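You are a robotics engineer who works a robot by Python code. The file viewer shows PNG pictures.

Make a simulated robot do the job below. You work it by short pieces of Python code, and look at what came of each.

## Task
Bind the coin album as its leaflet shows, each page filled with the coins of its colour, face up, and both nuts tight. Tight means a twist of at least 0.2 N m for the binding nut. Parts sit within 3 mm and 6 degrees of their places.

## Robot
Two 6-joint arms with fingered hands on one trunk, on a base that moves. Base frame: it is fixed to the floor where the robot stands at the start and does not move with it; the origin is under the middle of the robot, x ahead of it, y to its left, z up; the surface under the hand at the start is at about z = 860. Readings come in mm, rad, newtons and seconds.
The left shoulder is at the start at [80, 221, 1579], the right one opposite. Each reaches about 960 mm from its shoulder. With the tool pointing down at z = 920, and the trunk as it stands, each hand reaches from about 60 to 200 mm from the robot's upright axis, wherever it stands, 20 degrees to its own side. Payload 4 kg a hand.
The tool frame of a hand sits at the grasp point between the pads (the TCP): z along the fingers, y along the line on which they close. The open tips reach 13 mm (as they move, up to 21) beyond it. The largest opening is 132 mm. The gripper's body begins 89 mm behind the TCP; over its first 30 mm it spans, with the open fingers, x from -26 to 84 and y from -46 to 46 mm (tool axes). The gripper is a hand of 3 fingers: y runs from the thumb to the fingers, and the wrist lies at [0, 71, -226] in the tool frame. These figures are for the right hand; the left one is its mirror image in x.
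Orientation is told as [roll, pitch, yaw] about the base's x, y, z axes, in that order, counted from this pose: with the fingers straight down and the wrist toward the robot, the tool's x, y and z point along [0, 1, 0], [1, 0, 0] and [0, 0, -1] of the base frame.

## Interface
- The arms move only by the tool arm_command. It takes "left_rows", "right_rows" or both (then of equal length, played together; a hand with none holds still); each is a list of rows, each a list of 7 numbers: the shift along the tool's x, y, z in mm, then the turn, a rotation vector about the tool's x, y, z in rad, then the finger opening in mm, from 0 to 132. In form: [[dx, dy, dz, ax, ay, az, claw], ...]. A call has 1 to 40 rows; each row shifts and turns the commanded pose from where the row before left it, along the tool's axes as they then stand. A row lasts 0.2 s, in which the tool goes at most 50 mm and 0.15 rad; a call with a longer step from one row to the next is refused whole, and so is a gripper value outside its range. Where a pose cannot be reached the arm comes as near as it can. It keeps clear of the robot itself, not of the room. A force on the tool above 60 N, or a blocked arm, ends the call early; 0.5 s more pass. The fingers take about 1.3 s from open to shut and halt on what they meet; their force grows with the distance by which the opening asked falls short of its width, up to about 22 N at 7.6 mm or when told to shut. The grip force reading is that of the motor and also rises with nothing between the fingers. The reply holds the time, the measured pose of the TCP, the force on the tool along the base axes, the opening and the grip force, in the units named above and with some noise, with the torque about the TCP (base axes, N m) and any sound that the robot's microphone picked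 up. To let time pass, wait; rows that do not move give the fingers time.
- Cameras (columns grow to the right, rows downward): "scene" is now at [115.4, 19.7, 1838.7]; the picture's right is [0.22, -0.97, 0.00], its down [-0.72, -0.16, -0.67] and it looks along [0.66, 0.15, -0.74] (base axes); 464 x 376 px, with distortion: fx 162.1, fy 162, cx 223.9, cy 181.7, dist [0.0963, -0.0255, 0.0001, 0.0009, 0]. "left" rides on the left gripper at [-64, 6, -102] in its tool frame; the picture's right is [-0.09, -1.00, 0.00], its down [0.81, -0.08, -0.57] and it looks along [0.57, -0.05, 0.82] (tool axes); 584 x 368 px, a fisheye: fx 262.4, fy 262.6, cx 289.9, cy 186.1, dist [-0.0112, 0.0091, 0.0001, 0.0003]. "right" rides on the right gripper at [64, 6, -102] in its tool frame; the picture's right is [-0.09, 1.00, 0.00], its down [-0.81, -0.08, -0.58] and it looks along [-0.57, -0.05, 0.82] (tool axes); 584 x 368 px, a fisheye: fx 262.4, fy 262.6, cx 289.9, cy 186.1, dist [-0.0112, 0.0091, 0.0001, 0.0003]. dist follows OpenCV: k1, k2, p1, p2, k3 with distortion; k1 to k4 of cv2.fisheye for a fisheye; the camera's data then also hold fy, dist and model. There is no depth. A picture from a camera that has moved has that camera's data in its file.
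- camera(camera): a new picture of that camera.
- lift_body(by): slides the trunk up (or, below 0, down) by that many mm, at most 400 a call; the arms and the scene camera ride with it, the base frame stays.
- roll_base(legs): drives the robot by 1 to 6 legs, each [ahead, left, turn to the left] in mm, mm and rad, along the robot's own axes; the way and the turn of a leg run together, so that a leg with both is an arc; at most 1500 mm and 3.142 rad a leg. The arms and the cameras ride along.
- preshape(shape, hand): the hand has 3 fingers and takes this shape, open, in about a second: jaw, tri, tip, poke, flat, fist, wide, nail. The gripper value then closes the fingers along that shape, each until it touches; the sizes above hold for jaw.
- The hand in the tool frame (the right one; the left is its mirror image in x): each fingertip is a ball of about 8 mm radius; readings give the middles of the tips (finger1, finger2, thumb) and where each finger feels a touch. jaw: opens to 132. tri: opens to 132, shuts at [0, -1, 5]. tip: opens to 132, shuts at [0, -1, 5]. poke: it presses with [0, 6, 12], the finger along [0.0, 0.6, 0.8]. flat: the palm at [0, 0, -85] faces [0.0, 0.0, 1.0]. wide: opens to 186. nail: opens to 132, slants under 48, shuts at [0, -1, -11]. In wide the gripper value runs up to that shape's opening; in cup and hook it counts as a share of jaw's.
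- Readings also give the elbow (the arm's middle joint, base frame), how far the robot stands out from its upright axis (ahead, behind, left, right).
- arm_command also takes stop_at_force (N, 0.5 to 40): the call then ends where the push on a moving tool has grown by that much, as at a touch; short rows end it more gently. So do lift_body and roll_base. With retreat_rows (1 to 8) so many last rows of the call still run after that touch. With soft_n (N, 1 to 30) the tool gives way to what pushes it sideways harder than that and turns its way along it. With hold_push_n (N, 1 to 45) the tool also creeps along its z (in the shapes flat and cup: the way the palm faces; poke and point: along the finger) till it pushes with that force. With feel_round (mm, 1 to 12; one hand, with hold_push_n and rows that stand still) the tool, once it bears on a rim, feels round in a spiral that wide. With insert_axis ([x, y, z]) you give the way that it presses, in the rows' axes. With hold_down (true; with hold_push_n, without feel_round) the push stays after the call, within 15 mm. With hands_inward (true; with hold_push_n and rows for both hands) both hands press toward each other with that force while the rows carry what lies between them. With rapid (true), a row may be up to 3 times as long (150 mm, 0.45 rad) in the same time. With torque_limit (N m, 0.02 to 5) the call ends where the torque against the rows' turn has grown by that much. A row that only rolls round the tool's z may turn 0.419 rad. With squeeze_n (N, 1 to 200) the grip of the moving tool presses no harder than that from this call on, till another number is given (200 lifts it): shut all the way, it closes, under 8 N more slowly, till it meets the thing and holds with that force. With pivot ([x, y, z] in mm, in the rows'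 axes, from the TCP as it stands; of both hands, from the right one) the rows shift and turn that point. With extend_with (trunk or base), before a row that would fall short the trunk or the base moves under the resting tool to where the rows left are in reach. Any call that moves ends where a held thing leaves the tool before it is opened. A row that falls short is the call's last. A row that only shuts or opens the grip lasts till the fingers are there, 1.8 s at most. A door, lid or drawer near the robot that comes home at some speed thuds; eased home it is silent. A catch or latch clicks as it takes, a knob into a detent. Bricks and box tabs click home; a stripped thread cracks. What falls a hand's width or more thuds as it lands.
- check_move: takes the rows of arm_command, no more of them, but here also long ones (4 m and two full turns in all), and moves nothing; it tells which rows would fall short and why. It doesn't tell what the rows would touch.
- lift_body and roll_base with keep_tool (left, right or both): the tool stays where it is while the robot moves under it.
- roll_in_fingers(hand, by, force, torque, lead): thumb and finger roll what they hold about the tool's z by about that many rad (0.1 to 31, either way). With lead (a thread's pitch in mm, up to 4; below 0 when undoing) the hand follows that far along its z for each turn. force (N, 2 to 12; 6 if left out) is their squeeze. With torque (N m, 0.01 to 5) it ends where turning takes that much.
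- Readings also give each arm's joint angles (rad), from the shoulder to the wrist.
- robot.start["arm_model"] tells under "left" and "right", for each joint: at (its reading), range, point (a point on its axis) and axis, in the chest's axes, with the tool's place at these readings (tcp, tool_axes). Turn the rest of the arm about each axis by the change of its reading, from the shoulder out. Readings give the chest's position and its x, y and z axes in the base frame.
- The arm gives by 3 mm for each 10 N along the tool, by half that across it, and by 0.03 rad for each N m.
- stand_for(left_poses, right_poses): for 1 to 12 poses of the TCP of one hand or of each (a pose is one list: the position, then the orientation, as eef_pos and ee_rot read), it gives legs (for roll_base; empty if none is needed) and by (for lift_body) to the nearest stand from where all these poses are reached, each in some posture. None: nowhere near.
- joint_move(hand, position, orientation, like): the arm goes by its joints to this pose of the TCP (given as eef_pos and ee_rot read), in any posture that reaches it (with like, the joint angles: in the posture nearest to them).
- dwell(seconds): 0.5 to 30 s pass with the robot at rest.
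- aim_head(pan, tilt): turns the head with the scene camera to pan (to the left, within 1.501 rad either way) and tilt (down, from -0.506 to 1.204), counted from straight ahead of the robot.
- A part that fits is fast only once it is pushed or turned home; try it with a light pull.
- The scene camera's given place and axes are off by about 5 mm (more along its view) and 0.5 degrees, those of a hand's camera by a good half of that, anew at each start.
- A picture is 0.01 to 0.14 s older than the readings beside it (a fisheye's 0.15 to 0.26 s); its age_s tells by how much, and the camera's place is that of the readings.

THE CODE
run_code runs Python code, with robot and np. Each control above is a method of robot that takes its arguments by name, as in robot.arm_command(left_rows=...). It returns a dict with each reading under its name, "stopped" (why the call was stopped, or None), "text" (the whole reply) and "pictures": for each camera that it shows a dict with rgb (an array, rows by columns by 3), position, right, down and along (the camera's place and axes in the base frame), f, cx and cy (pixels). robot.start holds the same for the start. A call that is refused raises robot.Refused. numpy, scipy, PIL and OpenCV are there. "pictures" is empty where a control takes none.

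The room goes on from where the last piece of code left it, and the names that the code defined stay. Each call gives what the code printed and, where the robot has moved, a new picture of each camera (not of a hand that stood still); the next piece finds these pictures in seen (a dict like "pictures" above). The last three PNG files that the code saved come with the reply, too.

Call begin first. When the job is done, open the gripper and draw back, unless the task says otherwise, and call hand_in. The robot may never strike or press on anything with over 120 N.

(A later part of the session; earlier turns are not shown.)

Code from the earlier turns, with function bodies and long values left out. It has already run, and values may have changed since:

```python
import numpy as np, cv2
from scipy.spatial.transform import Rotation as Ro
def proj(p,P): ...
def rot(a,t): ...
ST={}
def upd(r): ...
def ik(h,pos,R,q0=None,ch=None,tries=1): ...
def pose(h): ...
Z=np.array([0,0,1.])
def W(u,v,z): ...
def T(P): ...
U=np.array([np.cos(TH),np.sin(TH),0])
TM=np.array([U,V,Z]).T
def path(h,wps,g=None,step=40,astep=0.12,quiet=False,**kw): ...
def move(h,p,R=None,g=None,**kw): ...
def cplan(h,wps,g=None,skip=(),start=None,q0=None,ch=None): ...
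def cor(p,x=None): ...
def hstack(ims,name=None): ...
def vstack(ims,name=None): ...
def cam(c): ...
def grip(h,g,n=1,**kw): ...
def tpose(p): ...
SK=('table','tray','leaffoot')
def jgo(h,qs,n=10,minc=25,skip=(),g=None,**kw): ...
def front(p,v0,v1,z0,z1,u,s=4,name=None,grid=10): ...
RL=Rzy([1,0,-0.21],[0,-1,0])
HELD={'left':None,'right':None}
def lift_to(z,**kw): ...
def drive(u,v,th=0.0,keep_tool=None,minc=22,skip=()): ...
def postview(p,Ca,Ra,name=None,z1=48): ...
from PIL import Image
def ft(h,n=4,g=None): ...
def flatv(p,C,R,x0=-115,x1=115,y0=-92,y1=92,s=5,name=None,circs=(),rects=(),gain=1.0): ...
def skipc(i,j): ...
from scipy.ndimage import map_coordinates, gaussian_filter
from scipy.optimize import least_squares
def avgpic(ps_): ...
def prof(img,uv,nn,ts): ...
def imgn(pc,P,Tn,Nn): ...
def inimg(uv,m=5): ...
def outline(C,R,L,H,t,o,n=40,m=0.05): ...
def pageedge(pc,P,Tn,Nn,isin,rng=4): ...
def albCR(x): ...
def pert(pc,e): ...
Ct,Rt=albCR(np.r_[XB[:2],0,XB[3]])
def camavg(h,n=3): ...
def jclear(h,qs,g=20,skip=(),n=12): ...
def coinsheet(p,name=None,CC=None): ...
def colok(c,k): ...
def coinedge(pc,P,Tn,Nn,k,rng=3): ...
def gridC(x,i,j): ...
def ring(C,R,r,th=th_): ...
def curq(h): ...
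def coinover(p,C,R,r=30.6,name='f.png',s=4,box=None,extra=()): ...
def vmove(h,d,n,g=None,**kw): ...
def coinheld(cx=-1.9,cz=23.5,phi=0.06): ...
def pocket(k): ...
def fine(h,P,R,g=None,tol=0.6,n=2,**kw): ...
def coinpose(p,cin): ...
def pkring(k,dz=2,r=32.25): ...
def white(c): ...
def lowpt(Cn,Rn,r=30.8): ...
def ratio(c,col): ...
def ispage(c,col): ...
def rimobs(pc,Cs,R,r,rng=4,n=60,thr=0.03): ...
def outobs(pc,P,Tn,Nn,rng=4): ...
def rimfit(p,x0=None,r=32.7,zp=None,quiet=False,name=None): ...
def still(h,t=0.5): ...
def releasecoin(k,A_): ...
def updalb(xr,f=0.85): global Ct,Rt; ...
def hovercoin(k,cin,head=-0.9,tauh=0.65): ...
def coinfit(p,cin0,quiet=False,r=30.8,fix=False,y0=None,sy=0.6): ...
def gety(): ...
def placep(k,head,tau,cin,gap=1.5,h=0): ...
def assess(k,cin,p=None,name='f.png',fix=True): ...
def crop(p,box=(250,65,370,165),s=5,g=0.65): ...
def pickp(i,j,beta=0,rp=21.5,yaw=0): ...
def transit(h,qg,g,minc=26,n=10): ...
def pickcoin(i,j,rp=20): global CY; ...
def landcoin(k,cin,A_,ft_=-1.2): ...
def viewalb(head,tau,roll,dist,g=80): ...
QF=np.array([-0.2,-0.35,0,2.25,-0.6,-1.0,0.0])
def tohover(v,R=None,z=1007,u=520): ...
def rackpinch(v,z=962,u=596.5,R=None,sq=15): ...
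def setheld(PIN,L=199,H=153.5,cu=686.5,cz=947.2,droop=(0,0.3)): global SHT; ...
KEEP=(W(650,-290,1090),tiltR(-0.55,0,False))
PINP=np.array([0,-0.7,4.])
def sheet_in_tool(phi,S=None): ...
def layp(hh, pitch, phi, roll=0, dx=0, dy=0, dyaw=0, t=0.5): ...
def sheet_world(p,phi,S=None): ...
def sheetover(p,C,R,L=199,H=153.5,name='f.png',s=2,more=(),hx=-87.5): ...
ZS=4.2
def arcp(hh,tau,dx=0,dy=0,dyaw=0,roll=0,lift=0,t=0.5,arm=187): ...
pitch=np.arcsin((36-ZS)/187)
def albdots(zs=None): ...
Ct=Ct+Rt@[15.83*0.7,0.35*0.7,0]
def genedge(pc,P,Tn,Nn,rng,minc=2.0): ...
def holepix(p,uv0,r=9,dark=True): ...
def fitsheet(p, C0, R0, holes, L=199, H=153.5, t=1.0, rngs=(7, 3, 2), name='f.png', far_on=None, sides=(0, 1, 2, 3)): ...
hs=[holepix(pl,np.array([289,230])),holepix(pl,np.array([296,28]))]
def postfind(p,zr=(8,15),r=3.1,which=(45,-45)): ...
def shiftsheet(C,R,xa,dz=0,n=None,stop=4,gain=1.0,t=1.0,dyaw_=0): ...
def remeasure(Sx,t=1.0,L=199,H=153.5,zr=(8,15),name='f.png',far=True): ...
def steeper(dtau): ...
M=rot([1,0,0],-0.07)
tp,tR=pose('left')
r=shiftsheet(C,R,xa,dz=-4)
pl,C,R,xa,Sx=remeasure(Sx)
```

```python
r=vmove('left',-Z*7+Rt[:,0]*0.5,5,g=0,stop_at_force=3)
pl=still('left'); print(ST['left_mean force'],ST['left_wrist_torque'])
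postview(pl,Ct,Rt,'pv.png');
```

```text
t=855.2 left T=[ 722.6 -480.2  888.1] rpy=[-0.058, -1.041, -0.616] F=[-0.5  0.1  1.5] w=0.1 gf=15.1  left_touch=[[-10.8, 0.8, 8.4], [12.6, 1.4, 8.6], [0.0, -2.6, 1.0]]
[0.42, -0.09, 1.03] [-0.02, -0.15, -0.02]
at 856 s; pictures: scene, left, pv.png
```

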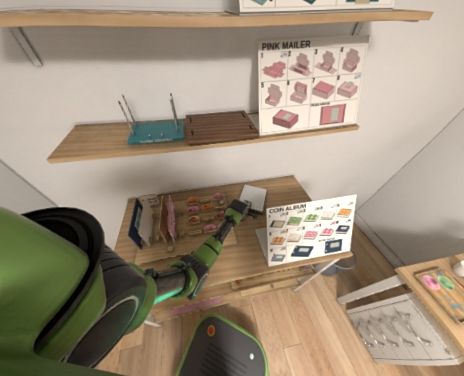

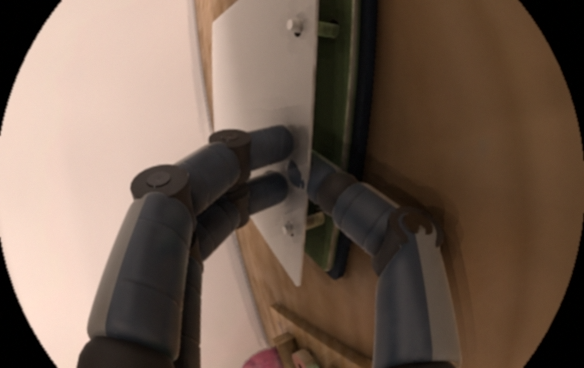

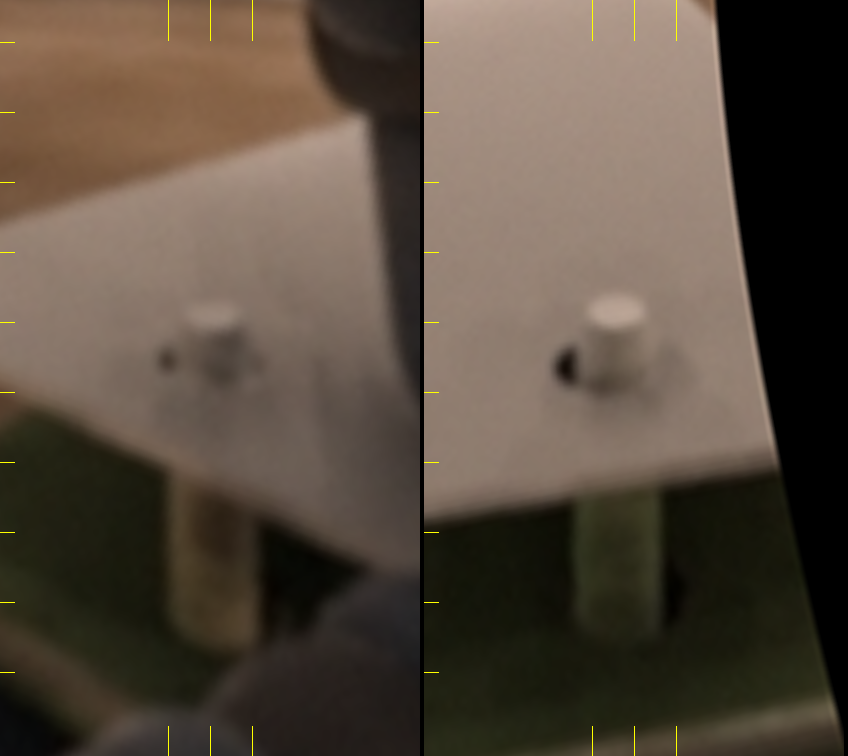

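```python
ex,ey=Rt[:,0],Rt[:,1]
vmove('left',Z*2.5,2,g=11,quiet=True); grip('left',11,1); print(ft('left',1)[0])
r=vmove('left',-ex*30,10,g=11,stop_at_force=4); print(r['stopped'])
p0=still('left')
vmove('left',-ex*8+Z*45,3,g=11,quiet=True); pl=still('left')
postview(p0,Ct,Rt,'pv.png'); Image.fromarray(pl['rgb']).resize((584*2,368*2),Image.BICUBIC).save('l.png')
```

```text
t=857.2 left T=[ 722.4 -481.1  891.6] rpy=[-0.058, -1.037, -0.616] F=[ 0.8 -0.2  1.8] w=11.4 gf=0.0  left_touch=[None, None, [0.5, -23.4, 0.8]]
[0.7  0.07 2.87]
t=860.1 left T=[ 695.6 -465.6  890.7] rpy=[-0.058, -1.037, -0.616] F=[ 0.3 -1.1 -0.4] w=10.3 gf=0.1 
None
at 862 s; pictures: scene, left, pv.png, l.png
```

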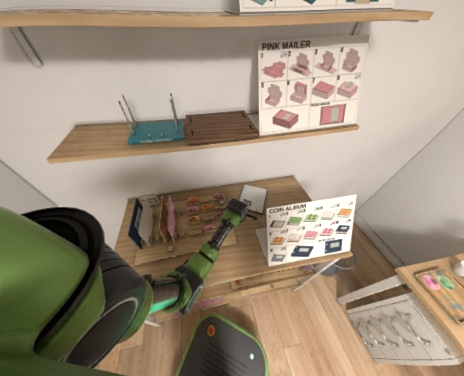

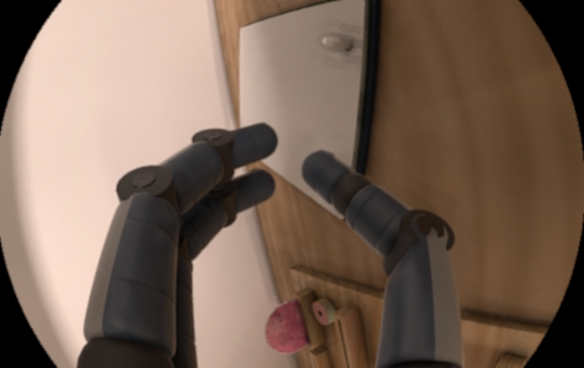

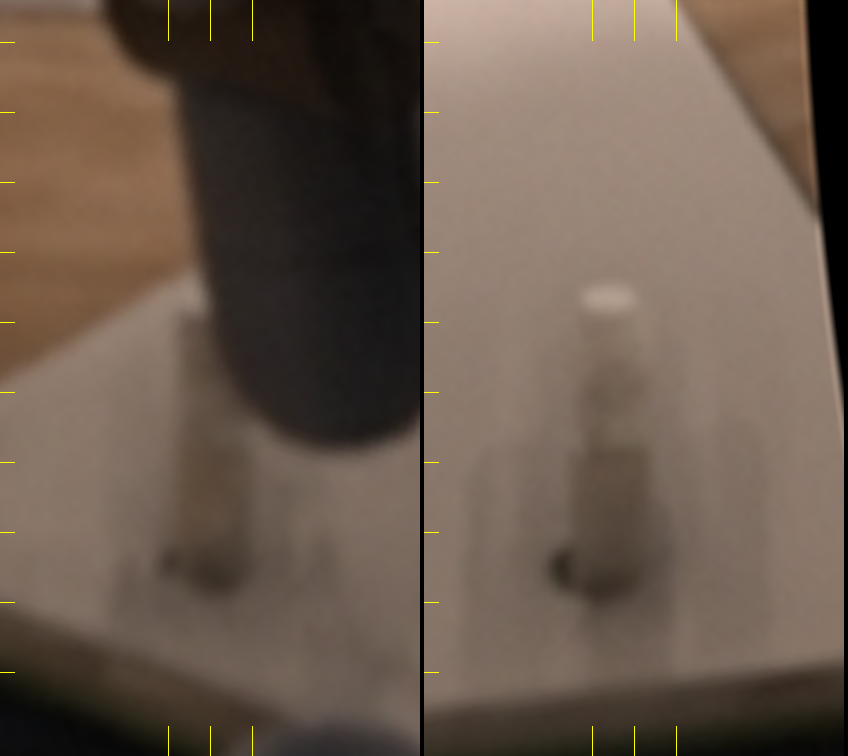

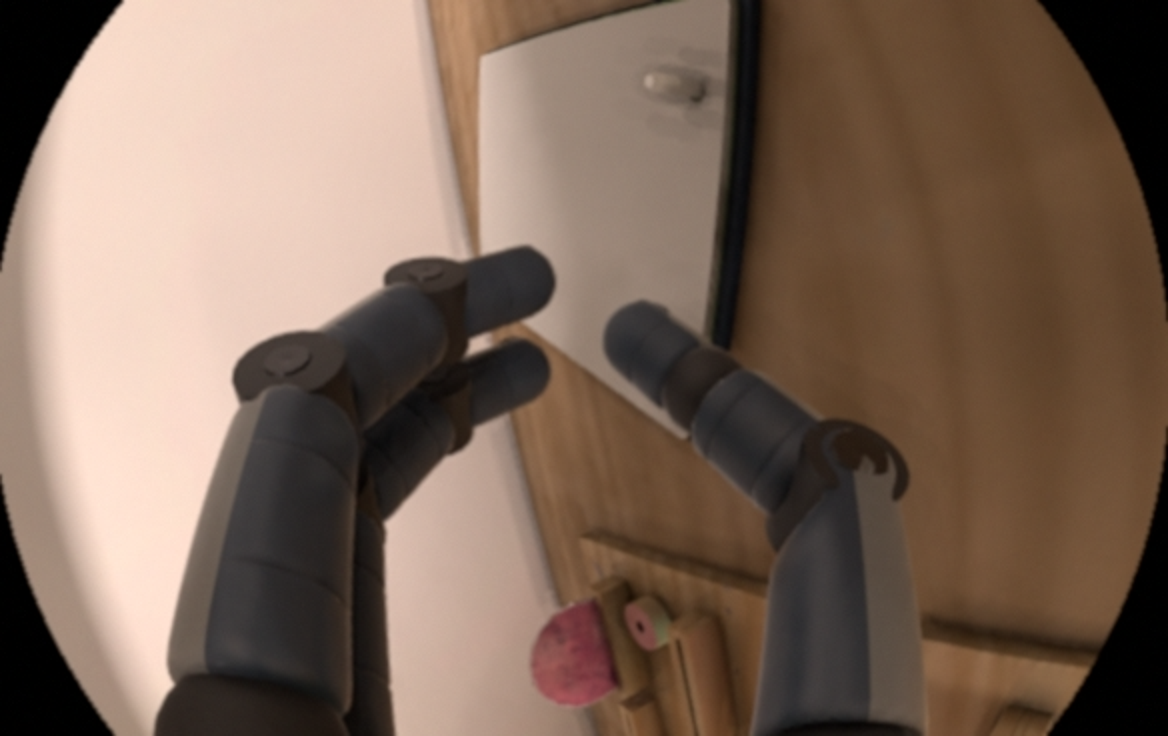

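```python
ZS=5.4; ZP=864.8+ZS
def tipview(p,z=25.3,s=12,name=None):
    return vstack([flatv(p,Ct+Rt@[-87.5,y,z],Rt,-15,15,-14.5,14.5,s=s,circs=[(0,0,2.2)],gain=1.2) for y in (45,-45)],name)
vmove('left',Z*20,1,g=60,quiet=True)
pa=viewalb(-0.8,0.75,-0.9,200)
hstack([flatv(pa,Ct+Z*ZS,Rt,-115,115,-87.5,87.5,s=4,rects=[(199,153.5)],gain=1.1),tipview(pa)],'f.png');
```

```text
at 866 s; pictures: scene, left, f.png
```

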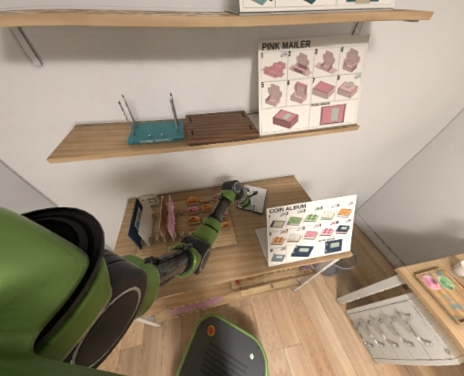

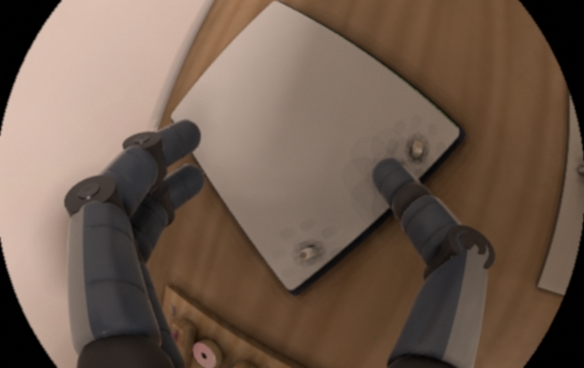

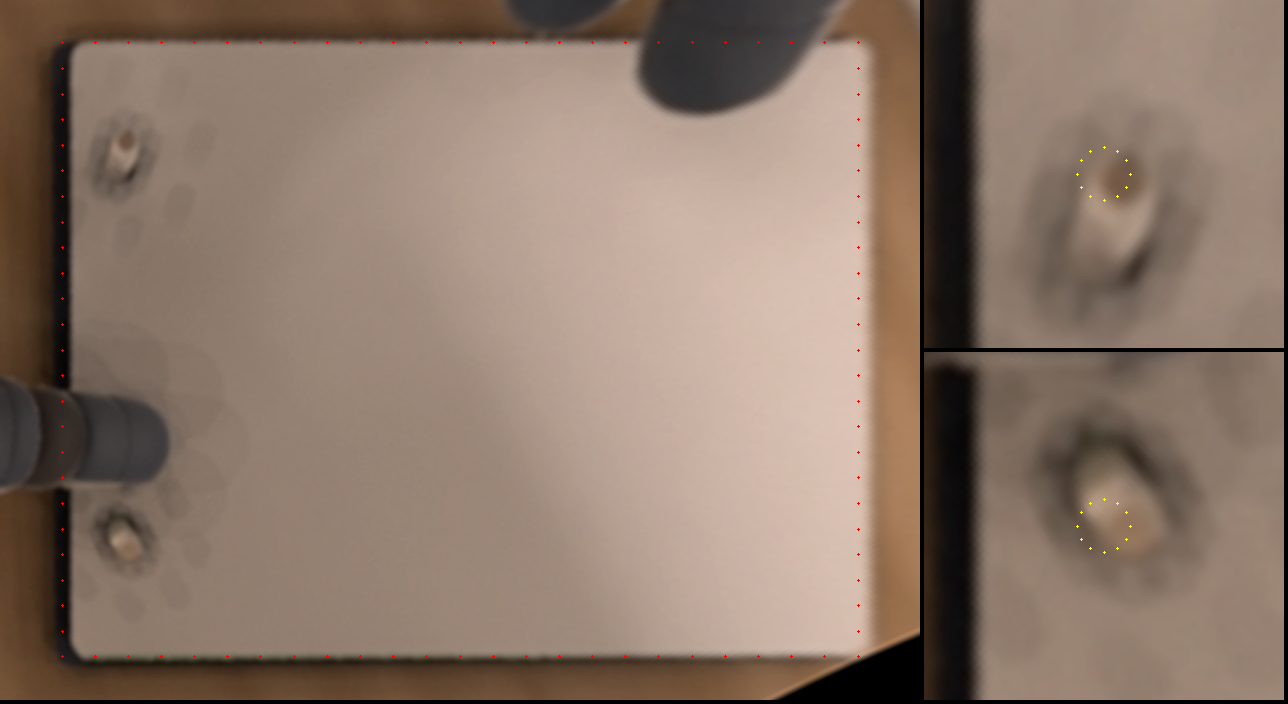

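```python
Ct=Ct+Rt@[1.7,0.2,0]
def torack(v):
    vmove('left',Z*60,3,g=14,quiet=True)
    if ST['chest position'][2]<1440: lift_to(1450)
    c=jclear('left',[QF],g=14); print(c); assert c[0]>25
    jgo('left',[QF],g=14)
    drive(-50,-160,0.35)
    P=W(550,v,972); e,q,m=ik('left',P-RL[:,2]*20,RL,np.array([-0.65,0,0,1.7,-1.3,-1.0,-0.3])); assert e<0.5
    transit('left',q,12); move('left',P+RL[:,2]*10,RL,g=12,quiet=True); fine('left',P+RL[:,2]*10,RL,12); p=still('left')
    print(T(cor(p)['position'])); front(cor(p),v-80,v+100,880,1040,585.5,s=6,name='f.png',grid=10); return p
pl=torack(-3)
```

```text
(53.3, 'c12t', 8)
t=871.5 left T=[ 623.2 -325.3 1117.8] rpy=[1.714, -1.003, -2.312] F=[ 0.8 -1.2 -0.1] w=13.4 gf=0.0 
base [ -48.48 -157.73    0.36] None [564.0, 290.0, 306.0, 557.0]
transit (34.2, 'rack', 0) 1
t=878.5 left T=[529.5  -3.7 973.8] rpy=[1.363, 0.003, -1.575] F=[ 0.2 -1.1 -0.7] w=11.4 gf=0.0 
[454.16  -7.6  931.27]
at 881 s; pictures: scene, right, left, f.png
```

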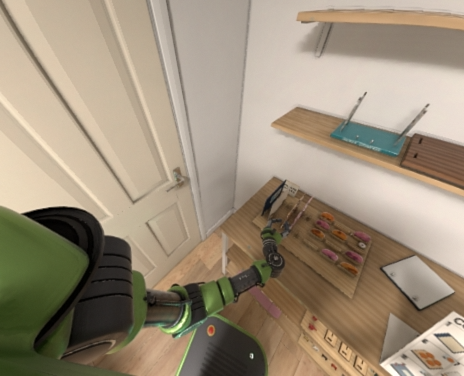

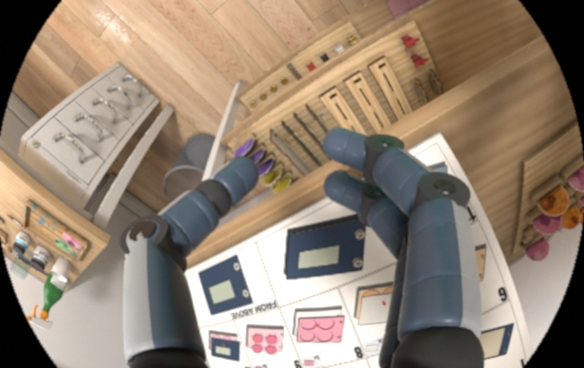

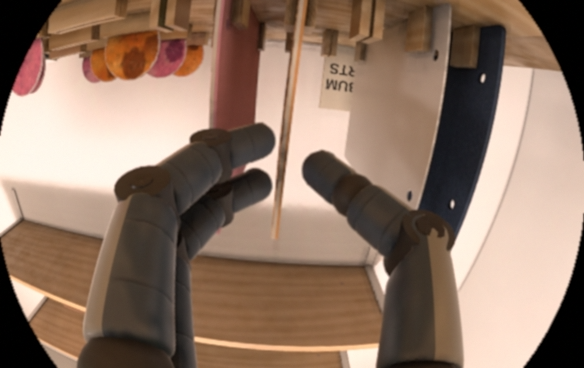

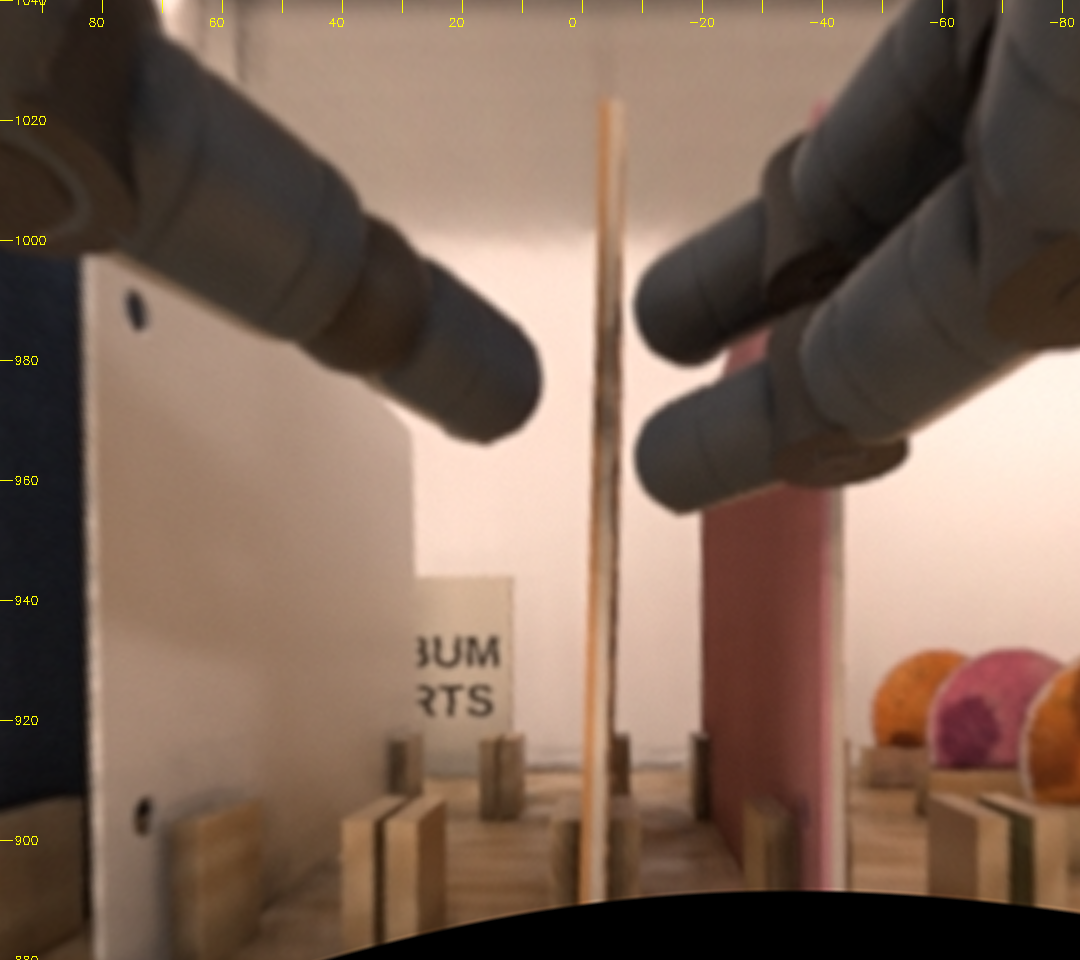

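```python
def rackpinch(v,z=961.2,u=597.3,yaw=-0.13,yaw2=-0.06,sq=22,g=12):
    R=rot(Z,yaw)@RL; P=W(u,v,z)-R@PINP; P0=P-RL[:,2]*20
    move('left',P0,R,g=g,quiet=True); upd(robot.dwell(seconds=0.5)); print('err',TM.T@fine('left',P0,R,g,n=2))
    r=move('left',P,R,g=g,step=4,stop_at_force=2.5)
    p0=still('left'); print('pinch at',T(pose('left')[0]+pose('left')[1]@PINP))
    assert (P-pose('left')[0])@U<3.5
    grip('left',0,1,squeeze_n=sq,quiet=True); grip('left',0,1); print(ST['left_fingertips'])
    p,R_=pose('left'); pin=p+R_@PINP; R2=rot(Z,yaw2)@RL
    move('left',pin-R2@PINP,R2,g=0,astep=0.03)
    return p0
p0=rackpinch(-3.7)
p1=still('left'); PIN=pose('left')
r=vmove('left',Z*40,8,g=0,stop_at_force=6)
p2=still('left')
hstack([crop(p,(170,20,410,320),2,0.9) for p in (p0,p1,p2)],'f.png');
```

```text
err [ 0.53 -0.06  0.63]
t=885.5 left T=[594.   -5.8 962. ] rpy=[1.359, -0.003, -1.699] F=[ 0.  -0.1 -0.2] w=11.4 gf=0.1 
pinch at [598.06  -5.64 961.26]
t=887.4 left T=[594.2  -4.5 963.3] rpy=[1.359, -0.005, -1.699] F=[1.4 0.9 0.1] w=1.1 gf=22.4  left_touch=[[-10.7, 1.2, 4.3], [11.9, 1.9, 3.6], [0.1, -2.7, 3.4]]
[[-11.6, 6.9, 5.1], [12.4, 7.0, 5.3], [-0.6, -8.0, 2.9]]
t=888.4 left T=[594.8  -6.4 963.2] rpy=[1.364, 0.005, -1.638] F=[1.6 1.4 0.1] w=1.0 gf=22.2  left_touch=[[-10.6, 0.9, 3.7], [11.6, 1.9, 3.2], [-0.4, -3.3, 4.3]]
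t=891.0 left T=[ 594.5   -5.5 1002.9] rpy=[1.362, 0.003, -1.636] F=[ 0.6 -0.4 -0.6] w=1.4 gf=21.8  left_touch=[[-10.5, 1.1, 4.1], [11.4, 1.8, 4.0], [0.7, -3.1, 4.6]]
at 892 s; pictures: scene, left, f.png
```

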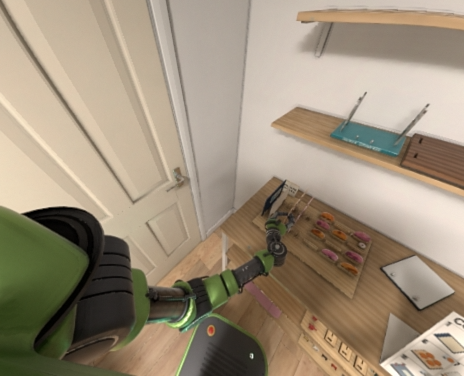

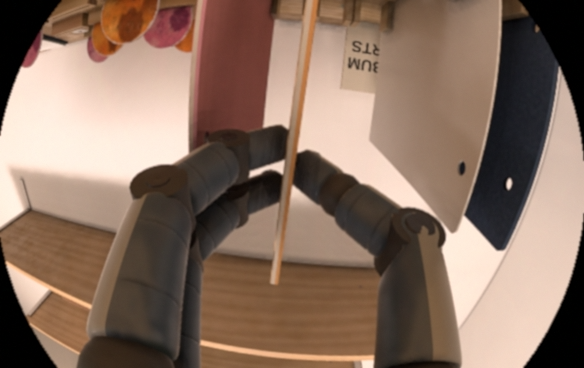

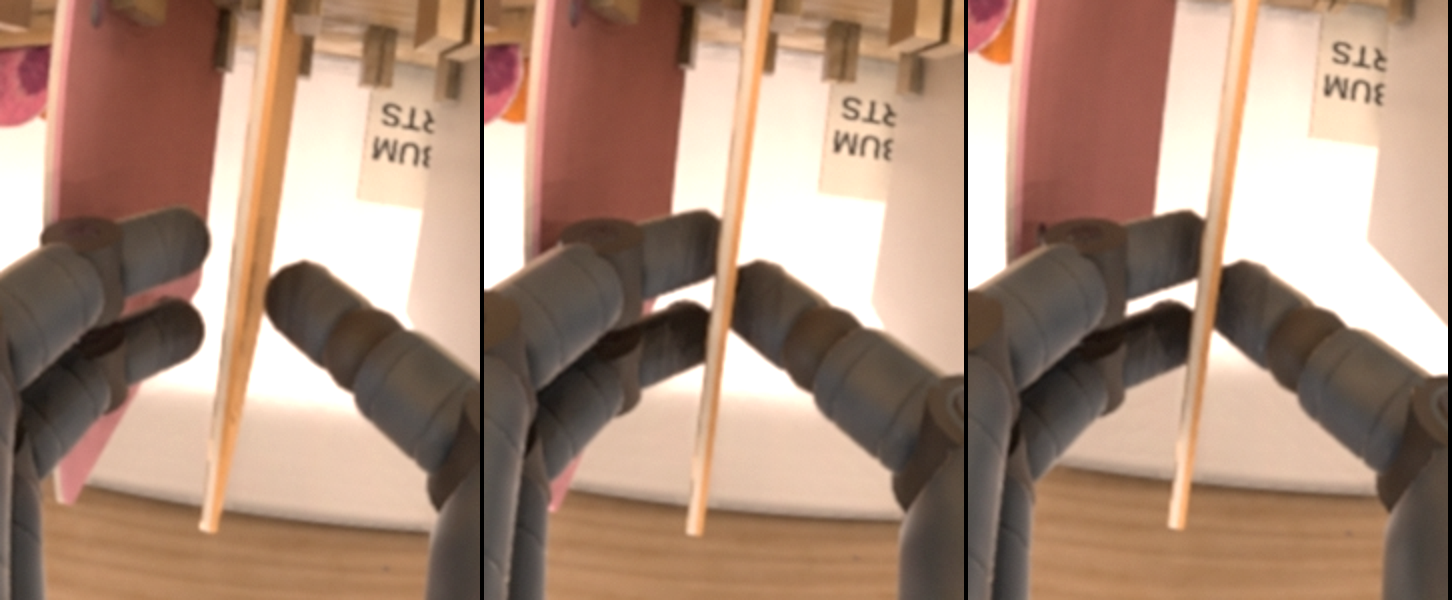

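```python
pin=PIN[0]+PIN[1]@PINP; PIN=(pin-RL@PINP,RL)
setheld(PIN,cu=684.7,droop=(0.06,))
r=vmove('left',Z*188,10,g=0,stop_at_force=6); assert not r['stopped']
setheld(PIN,cu=684.7,droop=(0,0.33))
def carry():
    v=T(pose('left')[0])[1]
    wps=[(W(530,v-50,1200),RL),(W(545,-180,1185),Ro.from_rotvec(Ro.from_matrix(KEEP[1]@RL.T).as_rotvec()*0.6).as_matrix()@RL),KEEP]
    res=cplan('left',wps,g=2); print(res); assert res['err']<1 and res['clear'][0]>20
    path('left',wps,g=0,step=20,astep=0.07)
    p1=still('left'); assert all(t is not None for t in ST['left_touch'])
    drive(60,-190,-0.6,keep_tool='left')
    p2=still('left'); print(ST['left_touch']); return p1,p2
p1,p2=carry()
hstack([p1['rgb'],p2['rgb']],'f.png');
```

```text
sheet in tool [ 2.8  -0.   91.21]
t=899.7 left T=[ 592.6   -3.1 1190.8] rpy=[1.362, 0.001, -1.636] F=[-0.3  0.1 -0.3] w=1.3 gf=21.8  left_touch=[[-10.4, 1.5, 4.4], [11.8, 1.6, 4.5], [0.2, -3.0, 3.9]]
sheet in tool [ 2.8  -0.   91.21]
{'err': np.float64(0.0), 'margin': np.float64(0.48), 'clear': (47.6, 'rack', 78), 'q': array([-0.81,  0.54,  0.  ,  1.18,  0.1 , -0.85, -0.13]), 'jump': np.float64(0.17)}
t=906.0 left T=[ 652.4 -290.2 1092. ] rpy=[3.083, -1.565, 2.655] F=[ 0.4 -0.5 -1.3] w=1.2 gf=22.1  left_touch=[[-12.6, 0.2, 5.0], [12.8, 0.9, 3.2], [0.5, -2.6, 3.3]]
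base [  58.39 -189.63   -0.6 ] None [564.0, 290.0, 297.0, 557.0]
[[-12.1, 1.1, 3.6], [12.5, 1.1, 3.6], [0.1, -2.5, 5.4]]
at 918 s; pictures: scene, right, left, f.png
```

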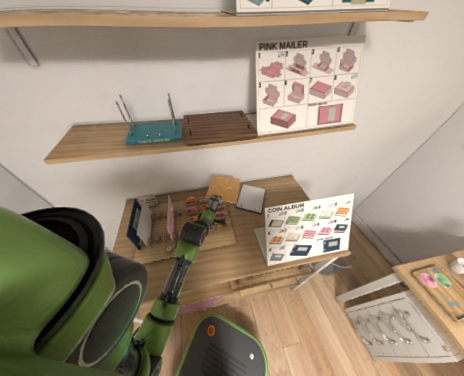

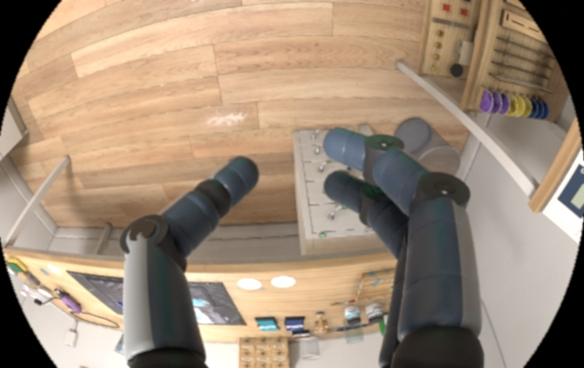

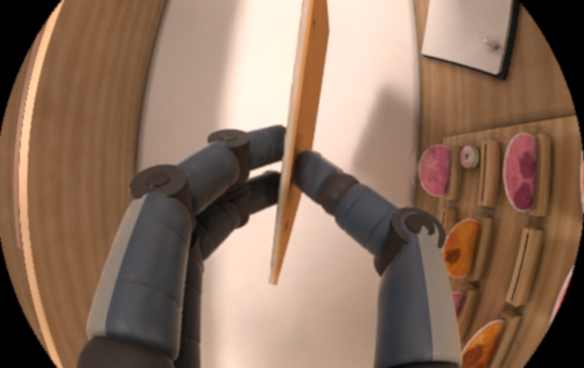

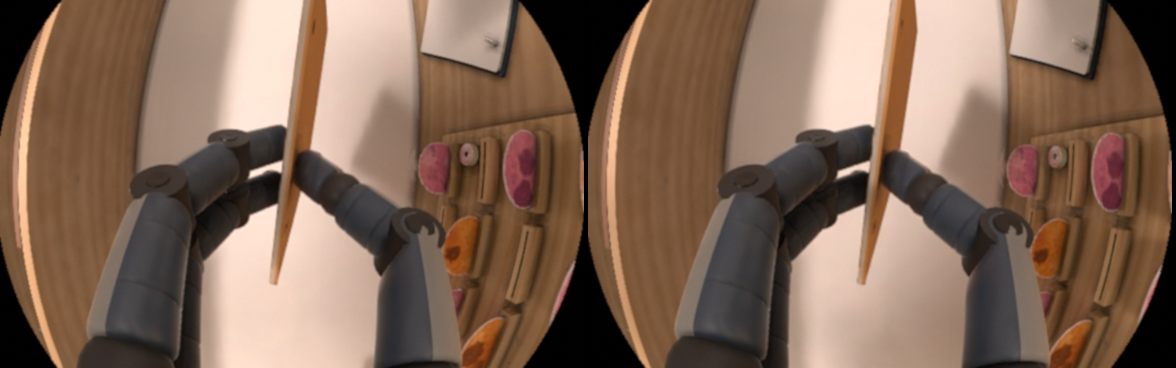

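```python
TS=4.2
setheld(PIN,cu=684.7,droop=(0.2,))
P,Rr=arcp(80,0.22,lift=25,t=TS/2)
wps=[(P+Z*50,Rr),(P,Rr)]; res=cplan('left',wps,g=2,skip=SK); print(T(P),res); assert res['clear'][0]>20
path('left',wps,g=0,step=20,astep=0.08); fine('left',P,Rr,0)
pl=still('left')
C,R=sheet_world(pl,0.2)
sheetover(pl,C-R[:,2]*TS/2,R,more=albdots());
```

```text
sheet in tool [ 2.8  -0.   91.21]
[ 731.01 -487.15  971.98] {'err': np.float64(0.0), 'margin': np.float64(0.38), 'clear': (34.9, 'wall', 61), 'q': array([-0.13,  0.17,  0.  ,  1.51,  0.05, -1.02,  0.05]), 'jump': np.float64(0.1)}
t=922.0 left T=[ 728.5 -489.8  973.7] rpy=[-0.385, -1.348, -0.315] F=[ 0.7 -1.  -1.4] w=1.2 gf=21.9  left_touch=[[-12.4, 1.6, 4.1], [11.2, 0.9, 2.7], [-0.2, -2.2, 5.5]]
at 924 s; pictures: scene, left, f.png
```

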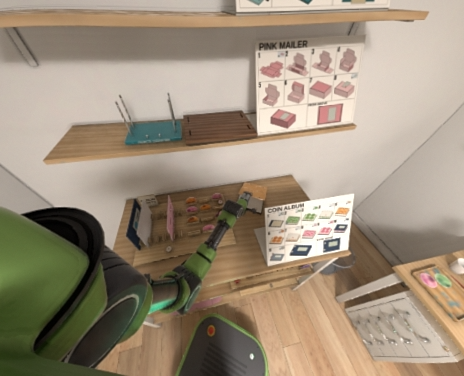

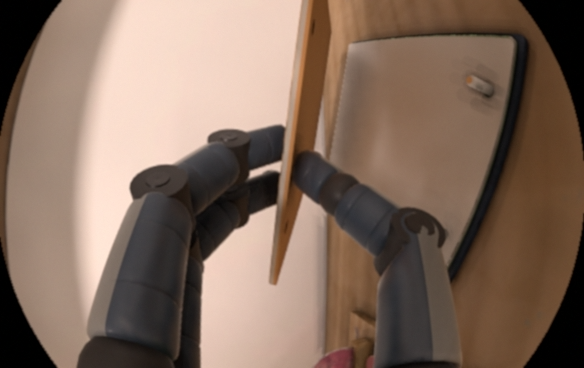

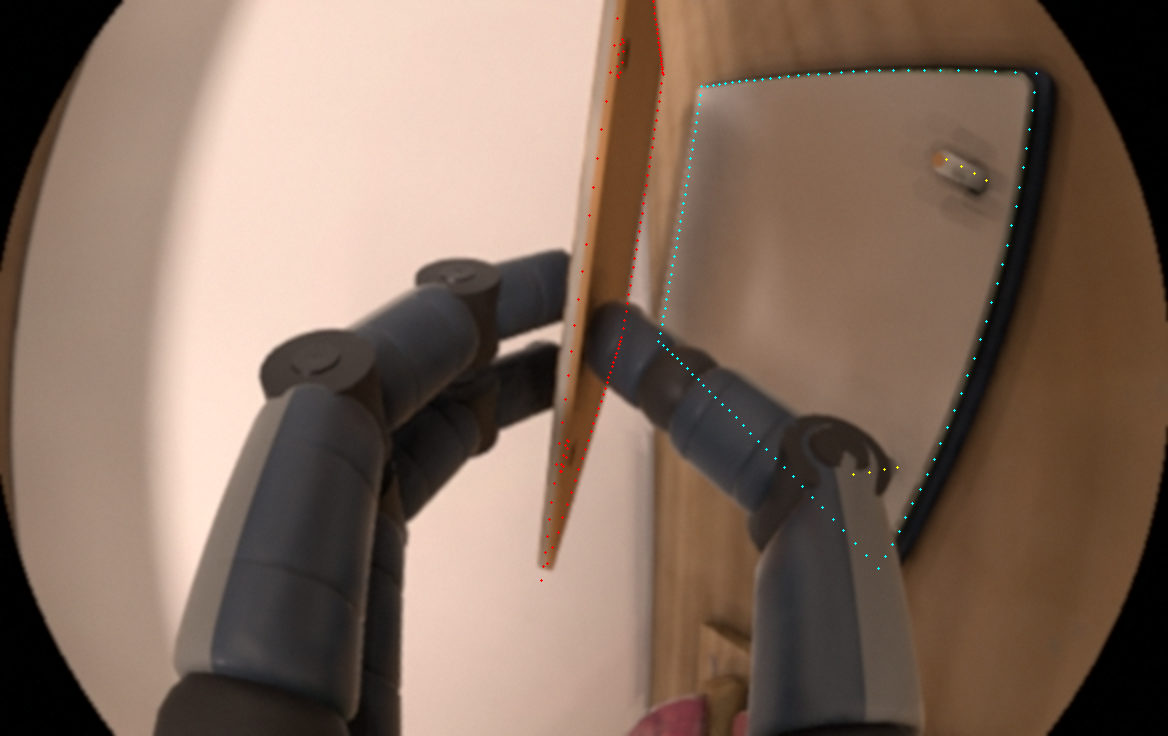

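```python
HELD['left']=None
kw=dict(dx=1,dy=3,dyaw=0.012,t=TS/2)
wps=[arcp(80,0.22,lift=2,**kw),arcp(60,0.32,**kw),arcp(45,0.42,**kw),arcp(35.5,0.48,**kw)]
r=path('left',wps,g=0,step=5,astep=0.03,stop_at_force=6); print(r['stopped']); fine('left',*wps[-1],0,n=1)
pitch=np.arcsin((35.5-ZS)/187); c_,R_=sheet_in_tool(pitch-0.48); Sx=(c_+R_[:,2]*TS/2,R_)
pl,C,R,xa,Sx=remeasure(Sx,t=TS,zr=(9,16)); print(ST['left_mean force'],ST['left_wrist_torque'])
```

```text
t=927.8 left T=[ 721.4 -478.9  905.7] rpy=[-0.067, -1.092, -0.635] F=[-0.   0.3  1.2] w=0.2 gf=22.2 
None
holes [None, None]
sheet fit [-8.01 -8.36  3.12  3.9   1.37  4.15] [23, 23, 3, 9] 1.13
  holes [-92.6  38.5  41.5] [-88.4 -51.3  37.4] rpy [0.046, 0.174, 0.055] pinch [-77.5  23.1  -6.1]
posts: bearings [-2.9 -0.4] offset [-3.24  1.17]
[-0.27, 0.24, 1.01] [0.03, -0.18, 0.05]
at 929 s; pictures: scene, left, f.png, pv.png
```

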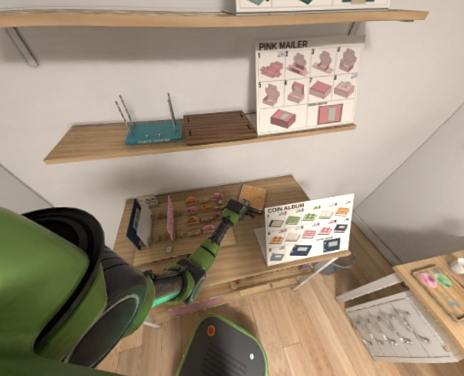

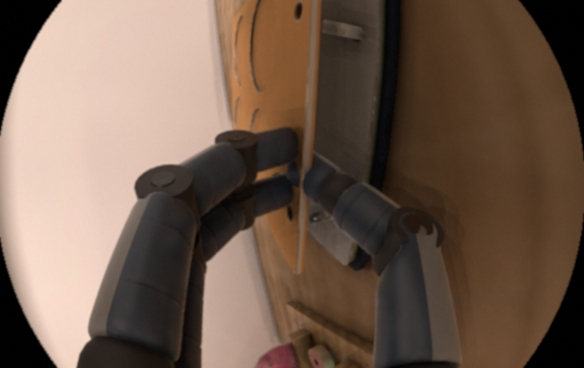

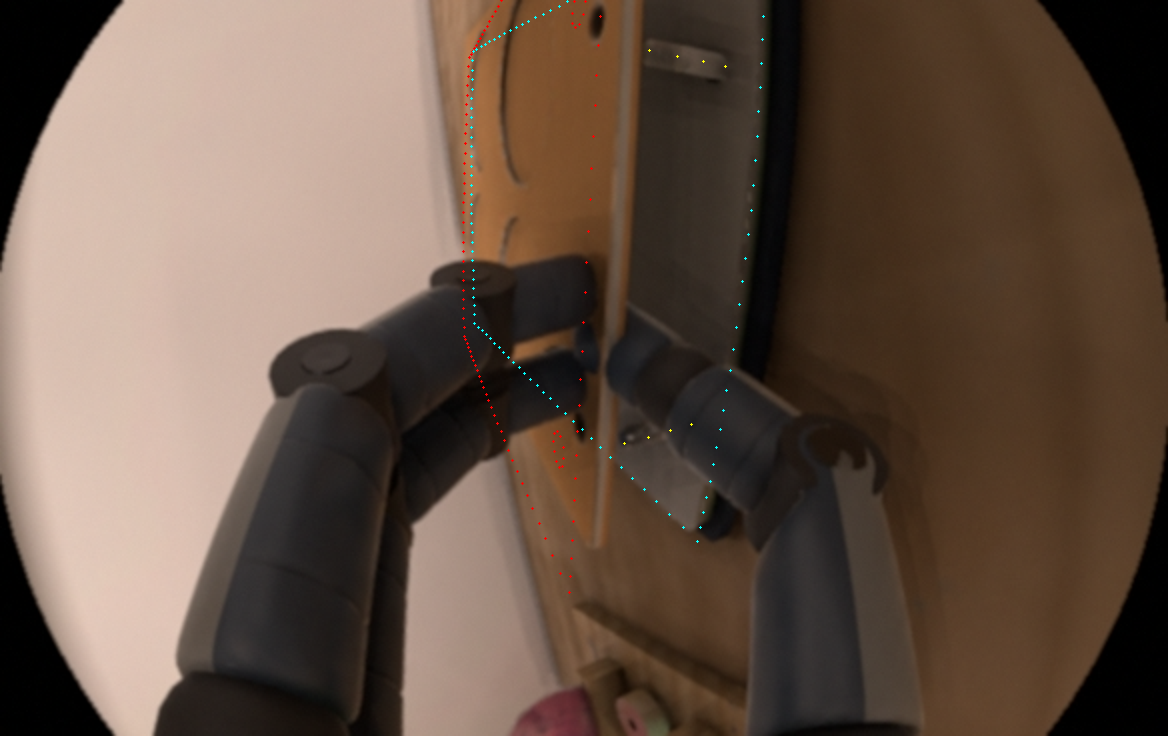

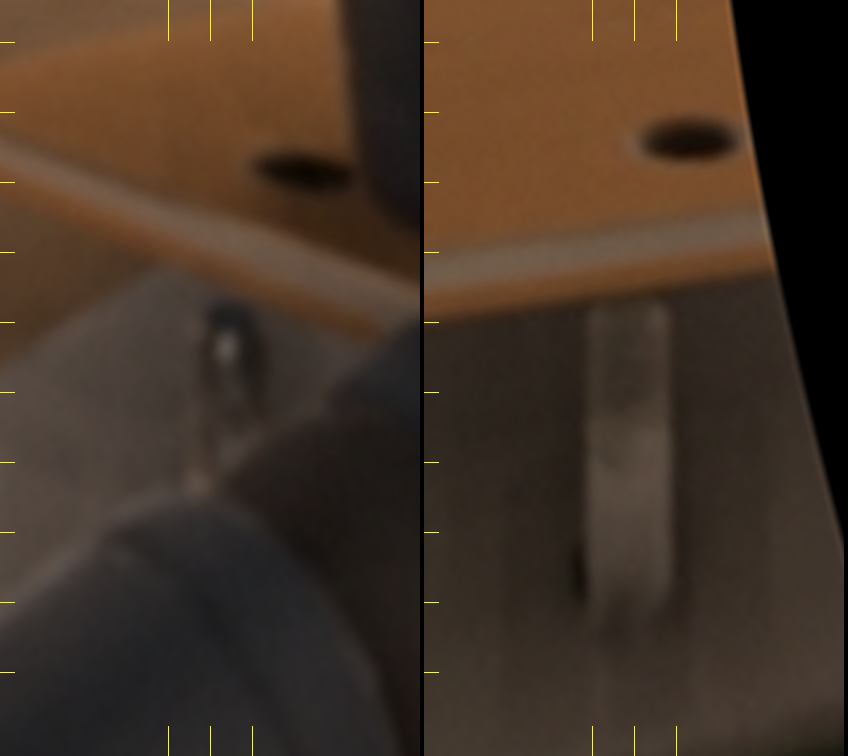

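```python
r=robot.dwell(seconds=0.5); upd(r); print(r['text'][:900])
pl=avgpic([cam('left') for _ in range(3)])
Image.fromarray(crop(pl,(230,90,370,290),5,0.6)).save('f.png')
```

```text
t: 929.3
left_eef_pos: [866.3, 26.3, 903.3]
left_ee_rot: [-0.069, -1.092, -0.013]
left_contact_force: [-0.5, 0.6, 1.5]
left_mean force: [-0.37, -0.1, 0.91]
left_wrist_torque: [0.02, -0.26, 0.04]
left_width: 0.1
left_gripper_force: 22.3
left_shape: jaw
left_fingertips: [[-11.2, 2.4, 2.3], [12.5, 3.3, 1.7], [0.2, -7.9, 4.2]]
left_touch: [[-11.9, 1.0, 10.4], [13.1, 1.0, 9.6], [-0.4, -4.9, 3.0]]
left_joint angles: [-0.136, 0.234, 0.0, 1.386, 0.012, -1.22, 0.052]
left_elbow: [357.8, 87.2, 1091.0]
right_eef_pos: [297.0, -628.8, 976.3]
right_ee_rot: [-0.125, -0.041, 0.671]
right_contact_force: [-0.3, -0.1, 0.4]
right_mean force: [-0.26, -0.35, -0.19]
right_wrist_torque: [-0.01, -0.04, -0.04]
right_width: 29.5
right_gripper_force: 0.0
right_shape: jaw
right_fingertips: [[11.8, 22.1, 6.1], [-12.0, 22.8, 5.4], [-0.2, -23.9, 3.7]]
right_joint angles: [1.223, -0.304, 0.0, 2.354, -0.588, -1.686, -2.0
at 929 s; pictures: scene, f.png
```

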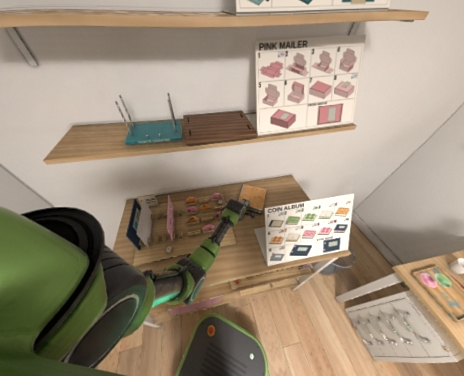

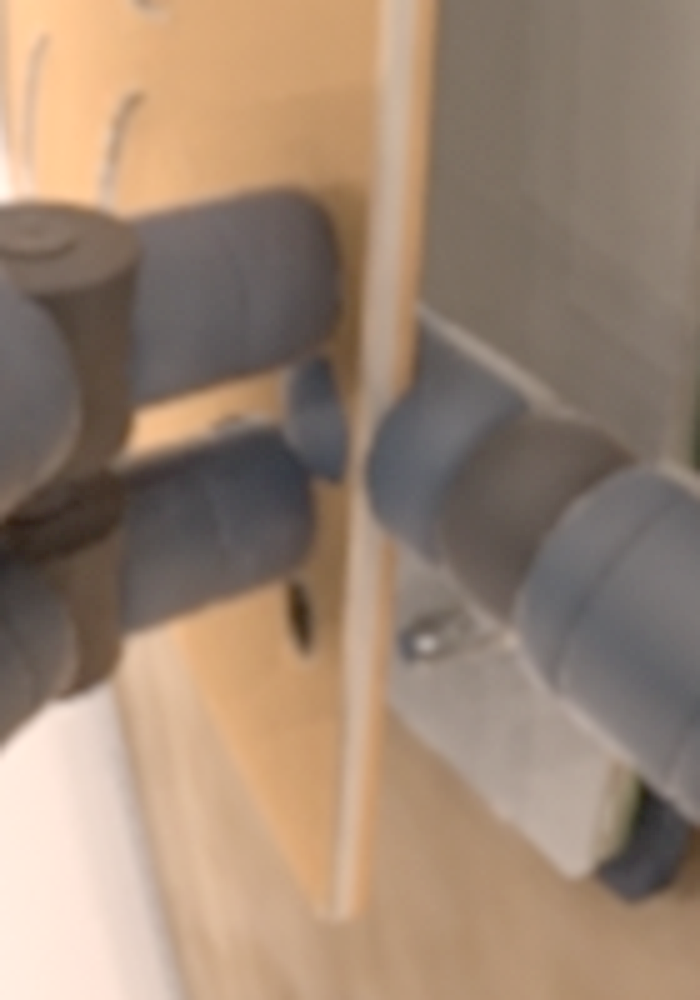

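```python
grip('left',0,2,squeeze_n=13)
pl=still('left'); print(ST['left_touch'],ST['left_fingertips'],ST['left_gripper_force'],ST['left_wrist_torque'])
c_,R_=sheet_in_tool(pitch-0.48); tp,tR=tpose(pl); C,R=tp+tR@(c_+R_[:,2]*TS/2),tR@R_
hs=[holepix(pl,np.array([290,213]),r=5),holepix(pl,np.array([298,11]),r=7)]; print(hs)
Image.fromarray(crop(pl,(230,0,370,290),4,0.6)).save('z.png')
```

```text
t=930.3 left T=[ 722.9 -478.5  903.1] rpy=[-0.073, -1.091, -0.629] F=[-0.2 -0.1  0.8] w=0.1 gf=13.0 
[[-11.9, 1.0, 10.4], [13.1, 1.0, 9.6], [-0.4, -4.9, 3.0]] [[-11.7, 0.0, 1.6], [12.1, 0.9, 2.0], [-0.3, -0.7, 0.4]] 13.2 [-0.02, 0.02, -0.04]
[None, array([291.17,   6.83])]
at 931 s; pictures: scene, z.png
```

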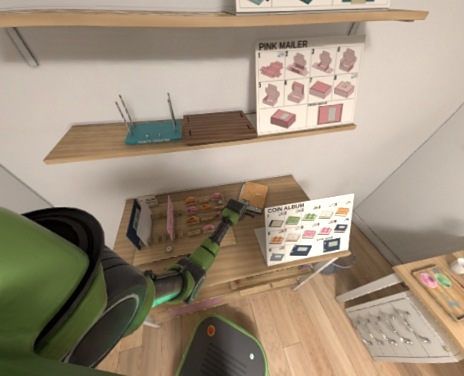

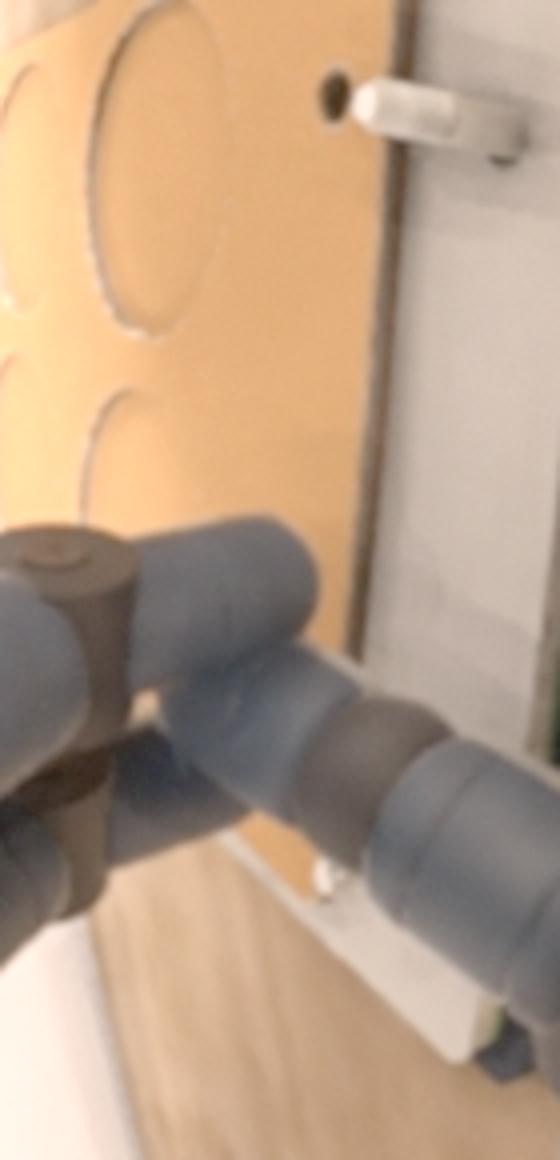

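```python
vmove('left',Z*50,3,g=60,quiet=True)
pa=viewalb(-0.8,0.75,-0.9,230)
flatv(pa,Ct+Z*(ZS+TS),Rt,-120,170,-110,110,s=4,rects=[(199,153.5)],circs=[(-87.5,45,3),(-87.5,-45,3)],gain=1.1,name='f.png');
```

```text
at 935 s; pictures: scene, left, f.png
```

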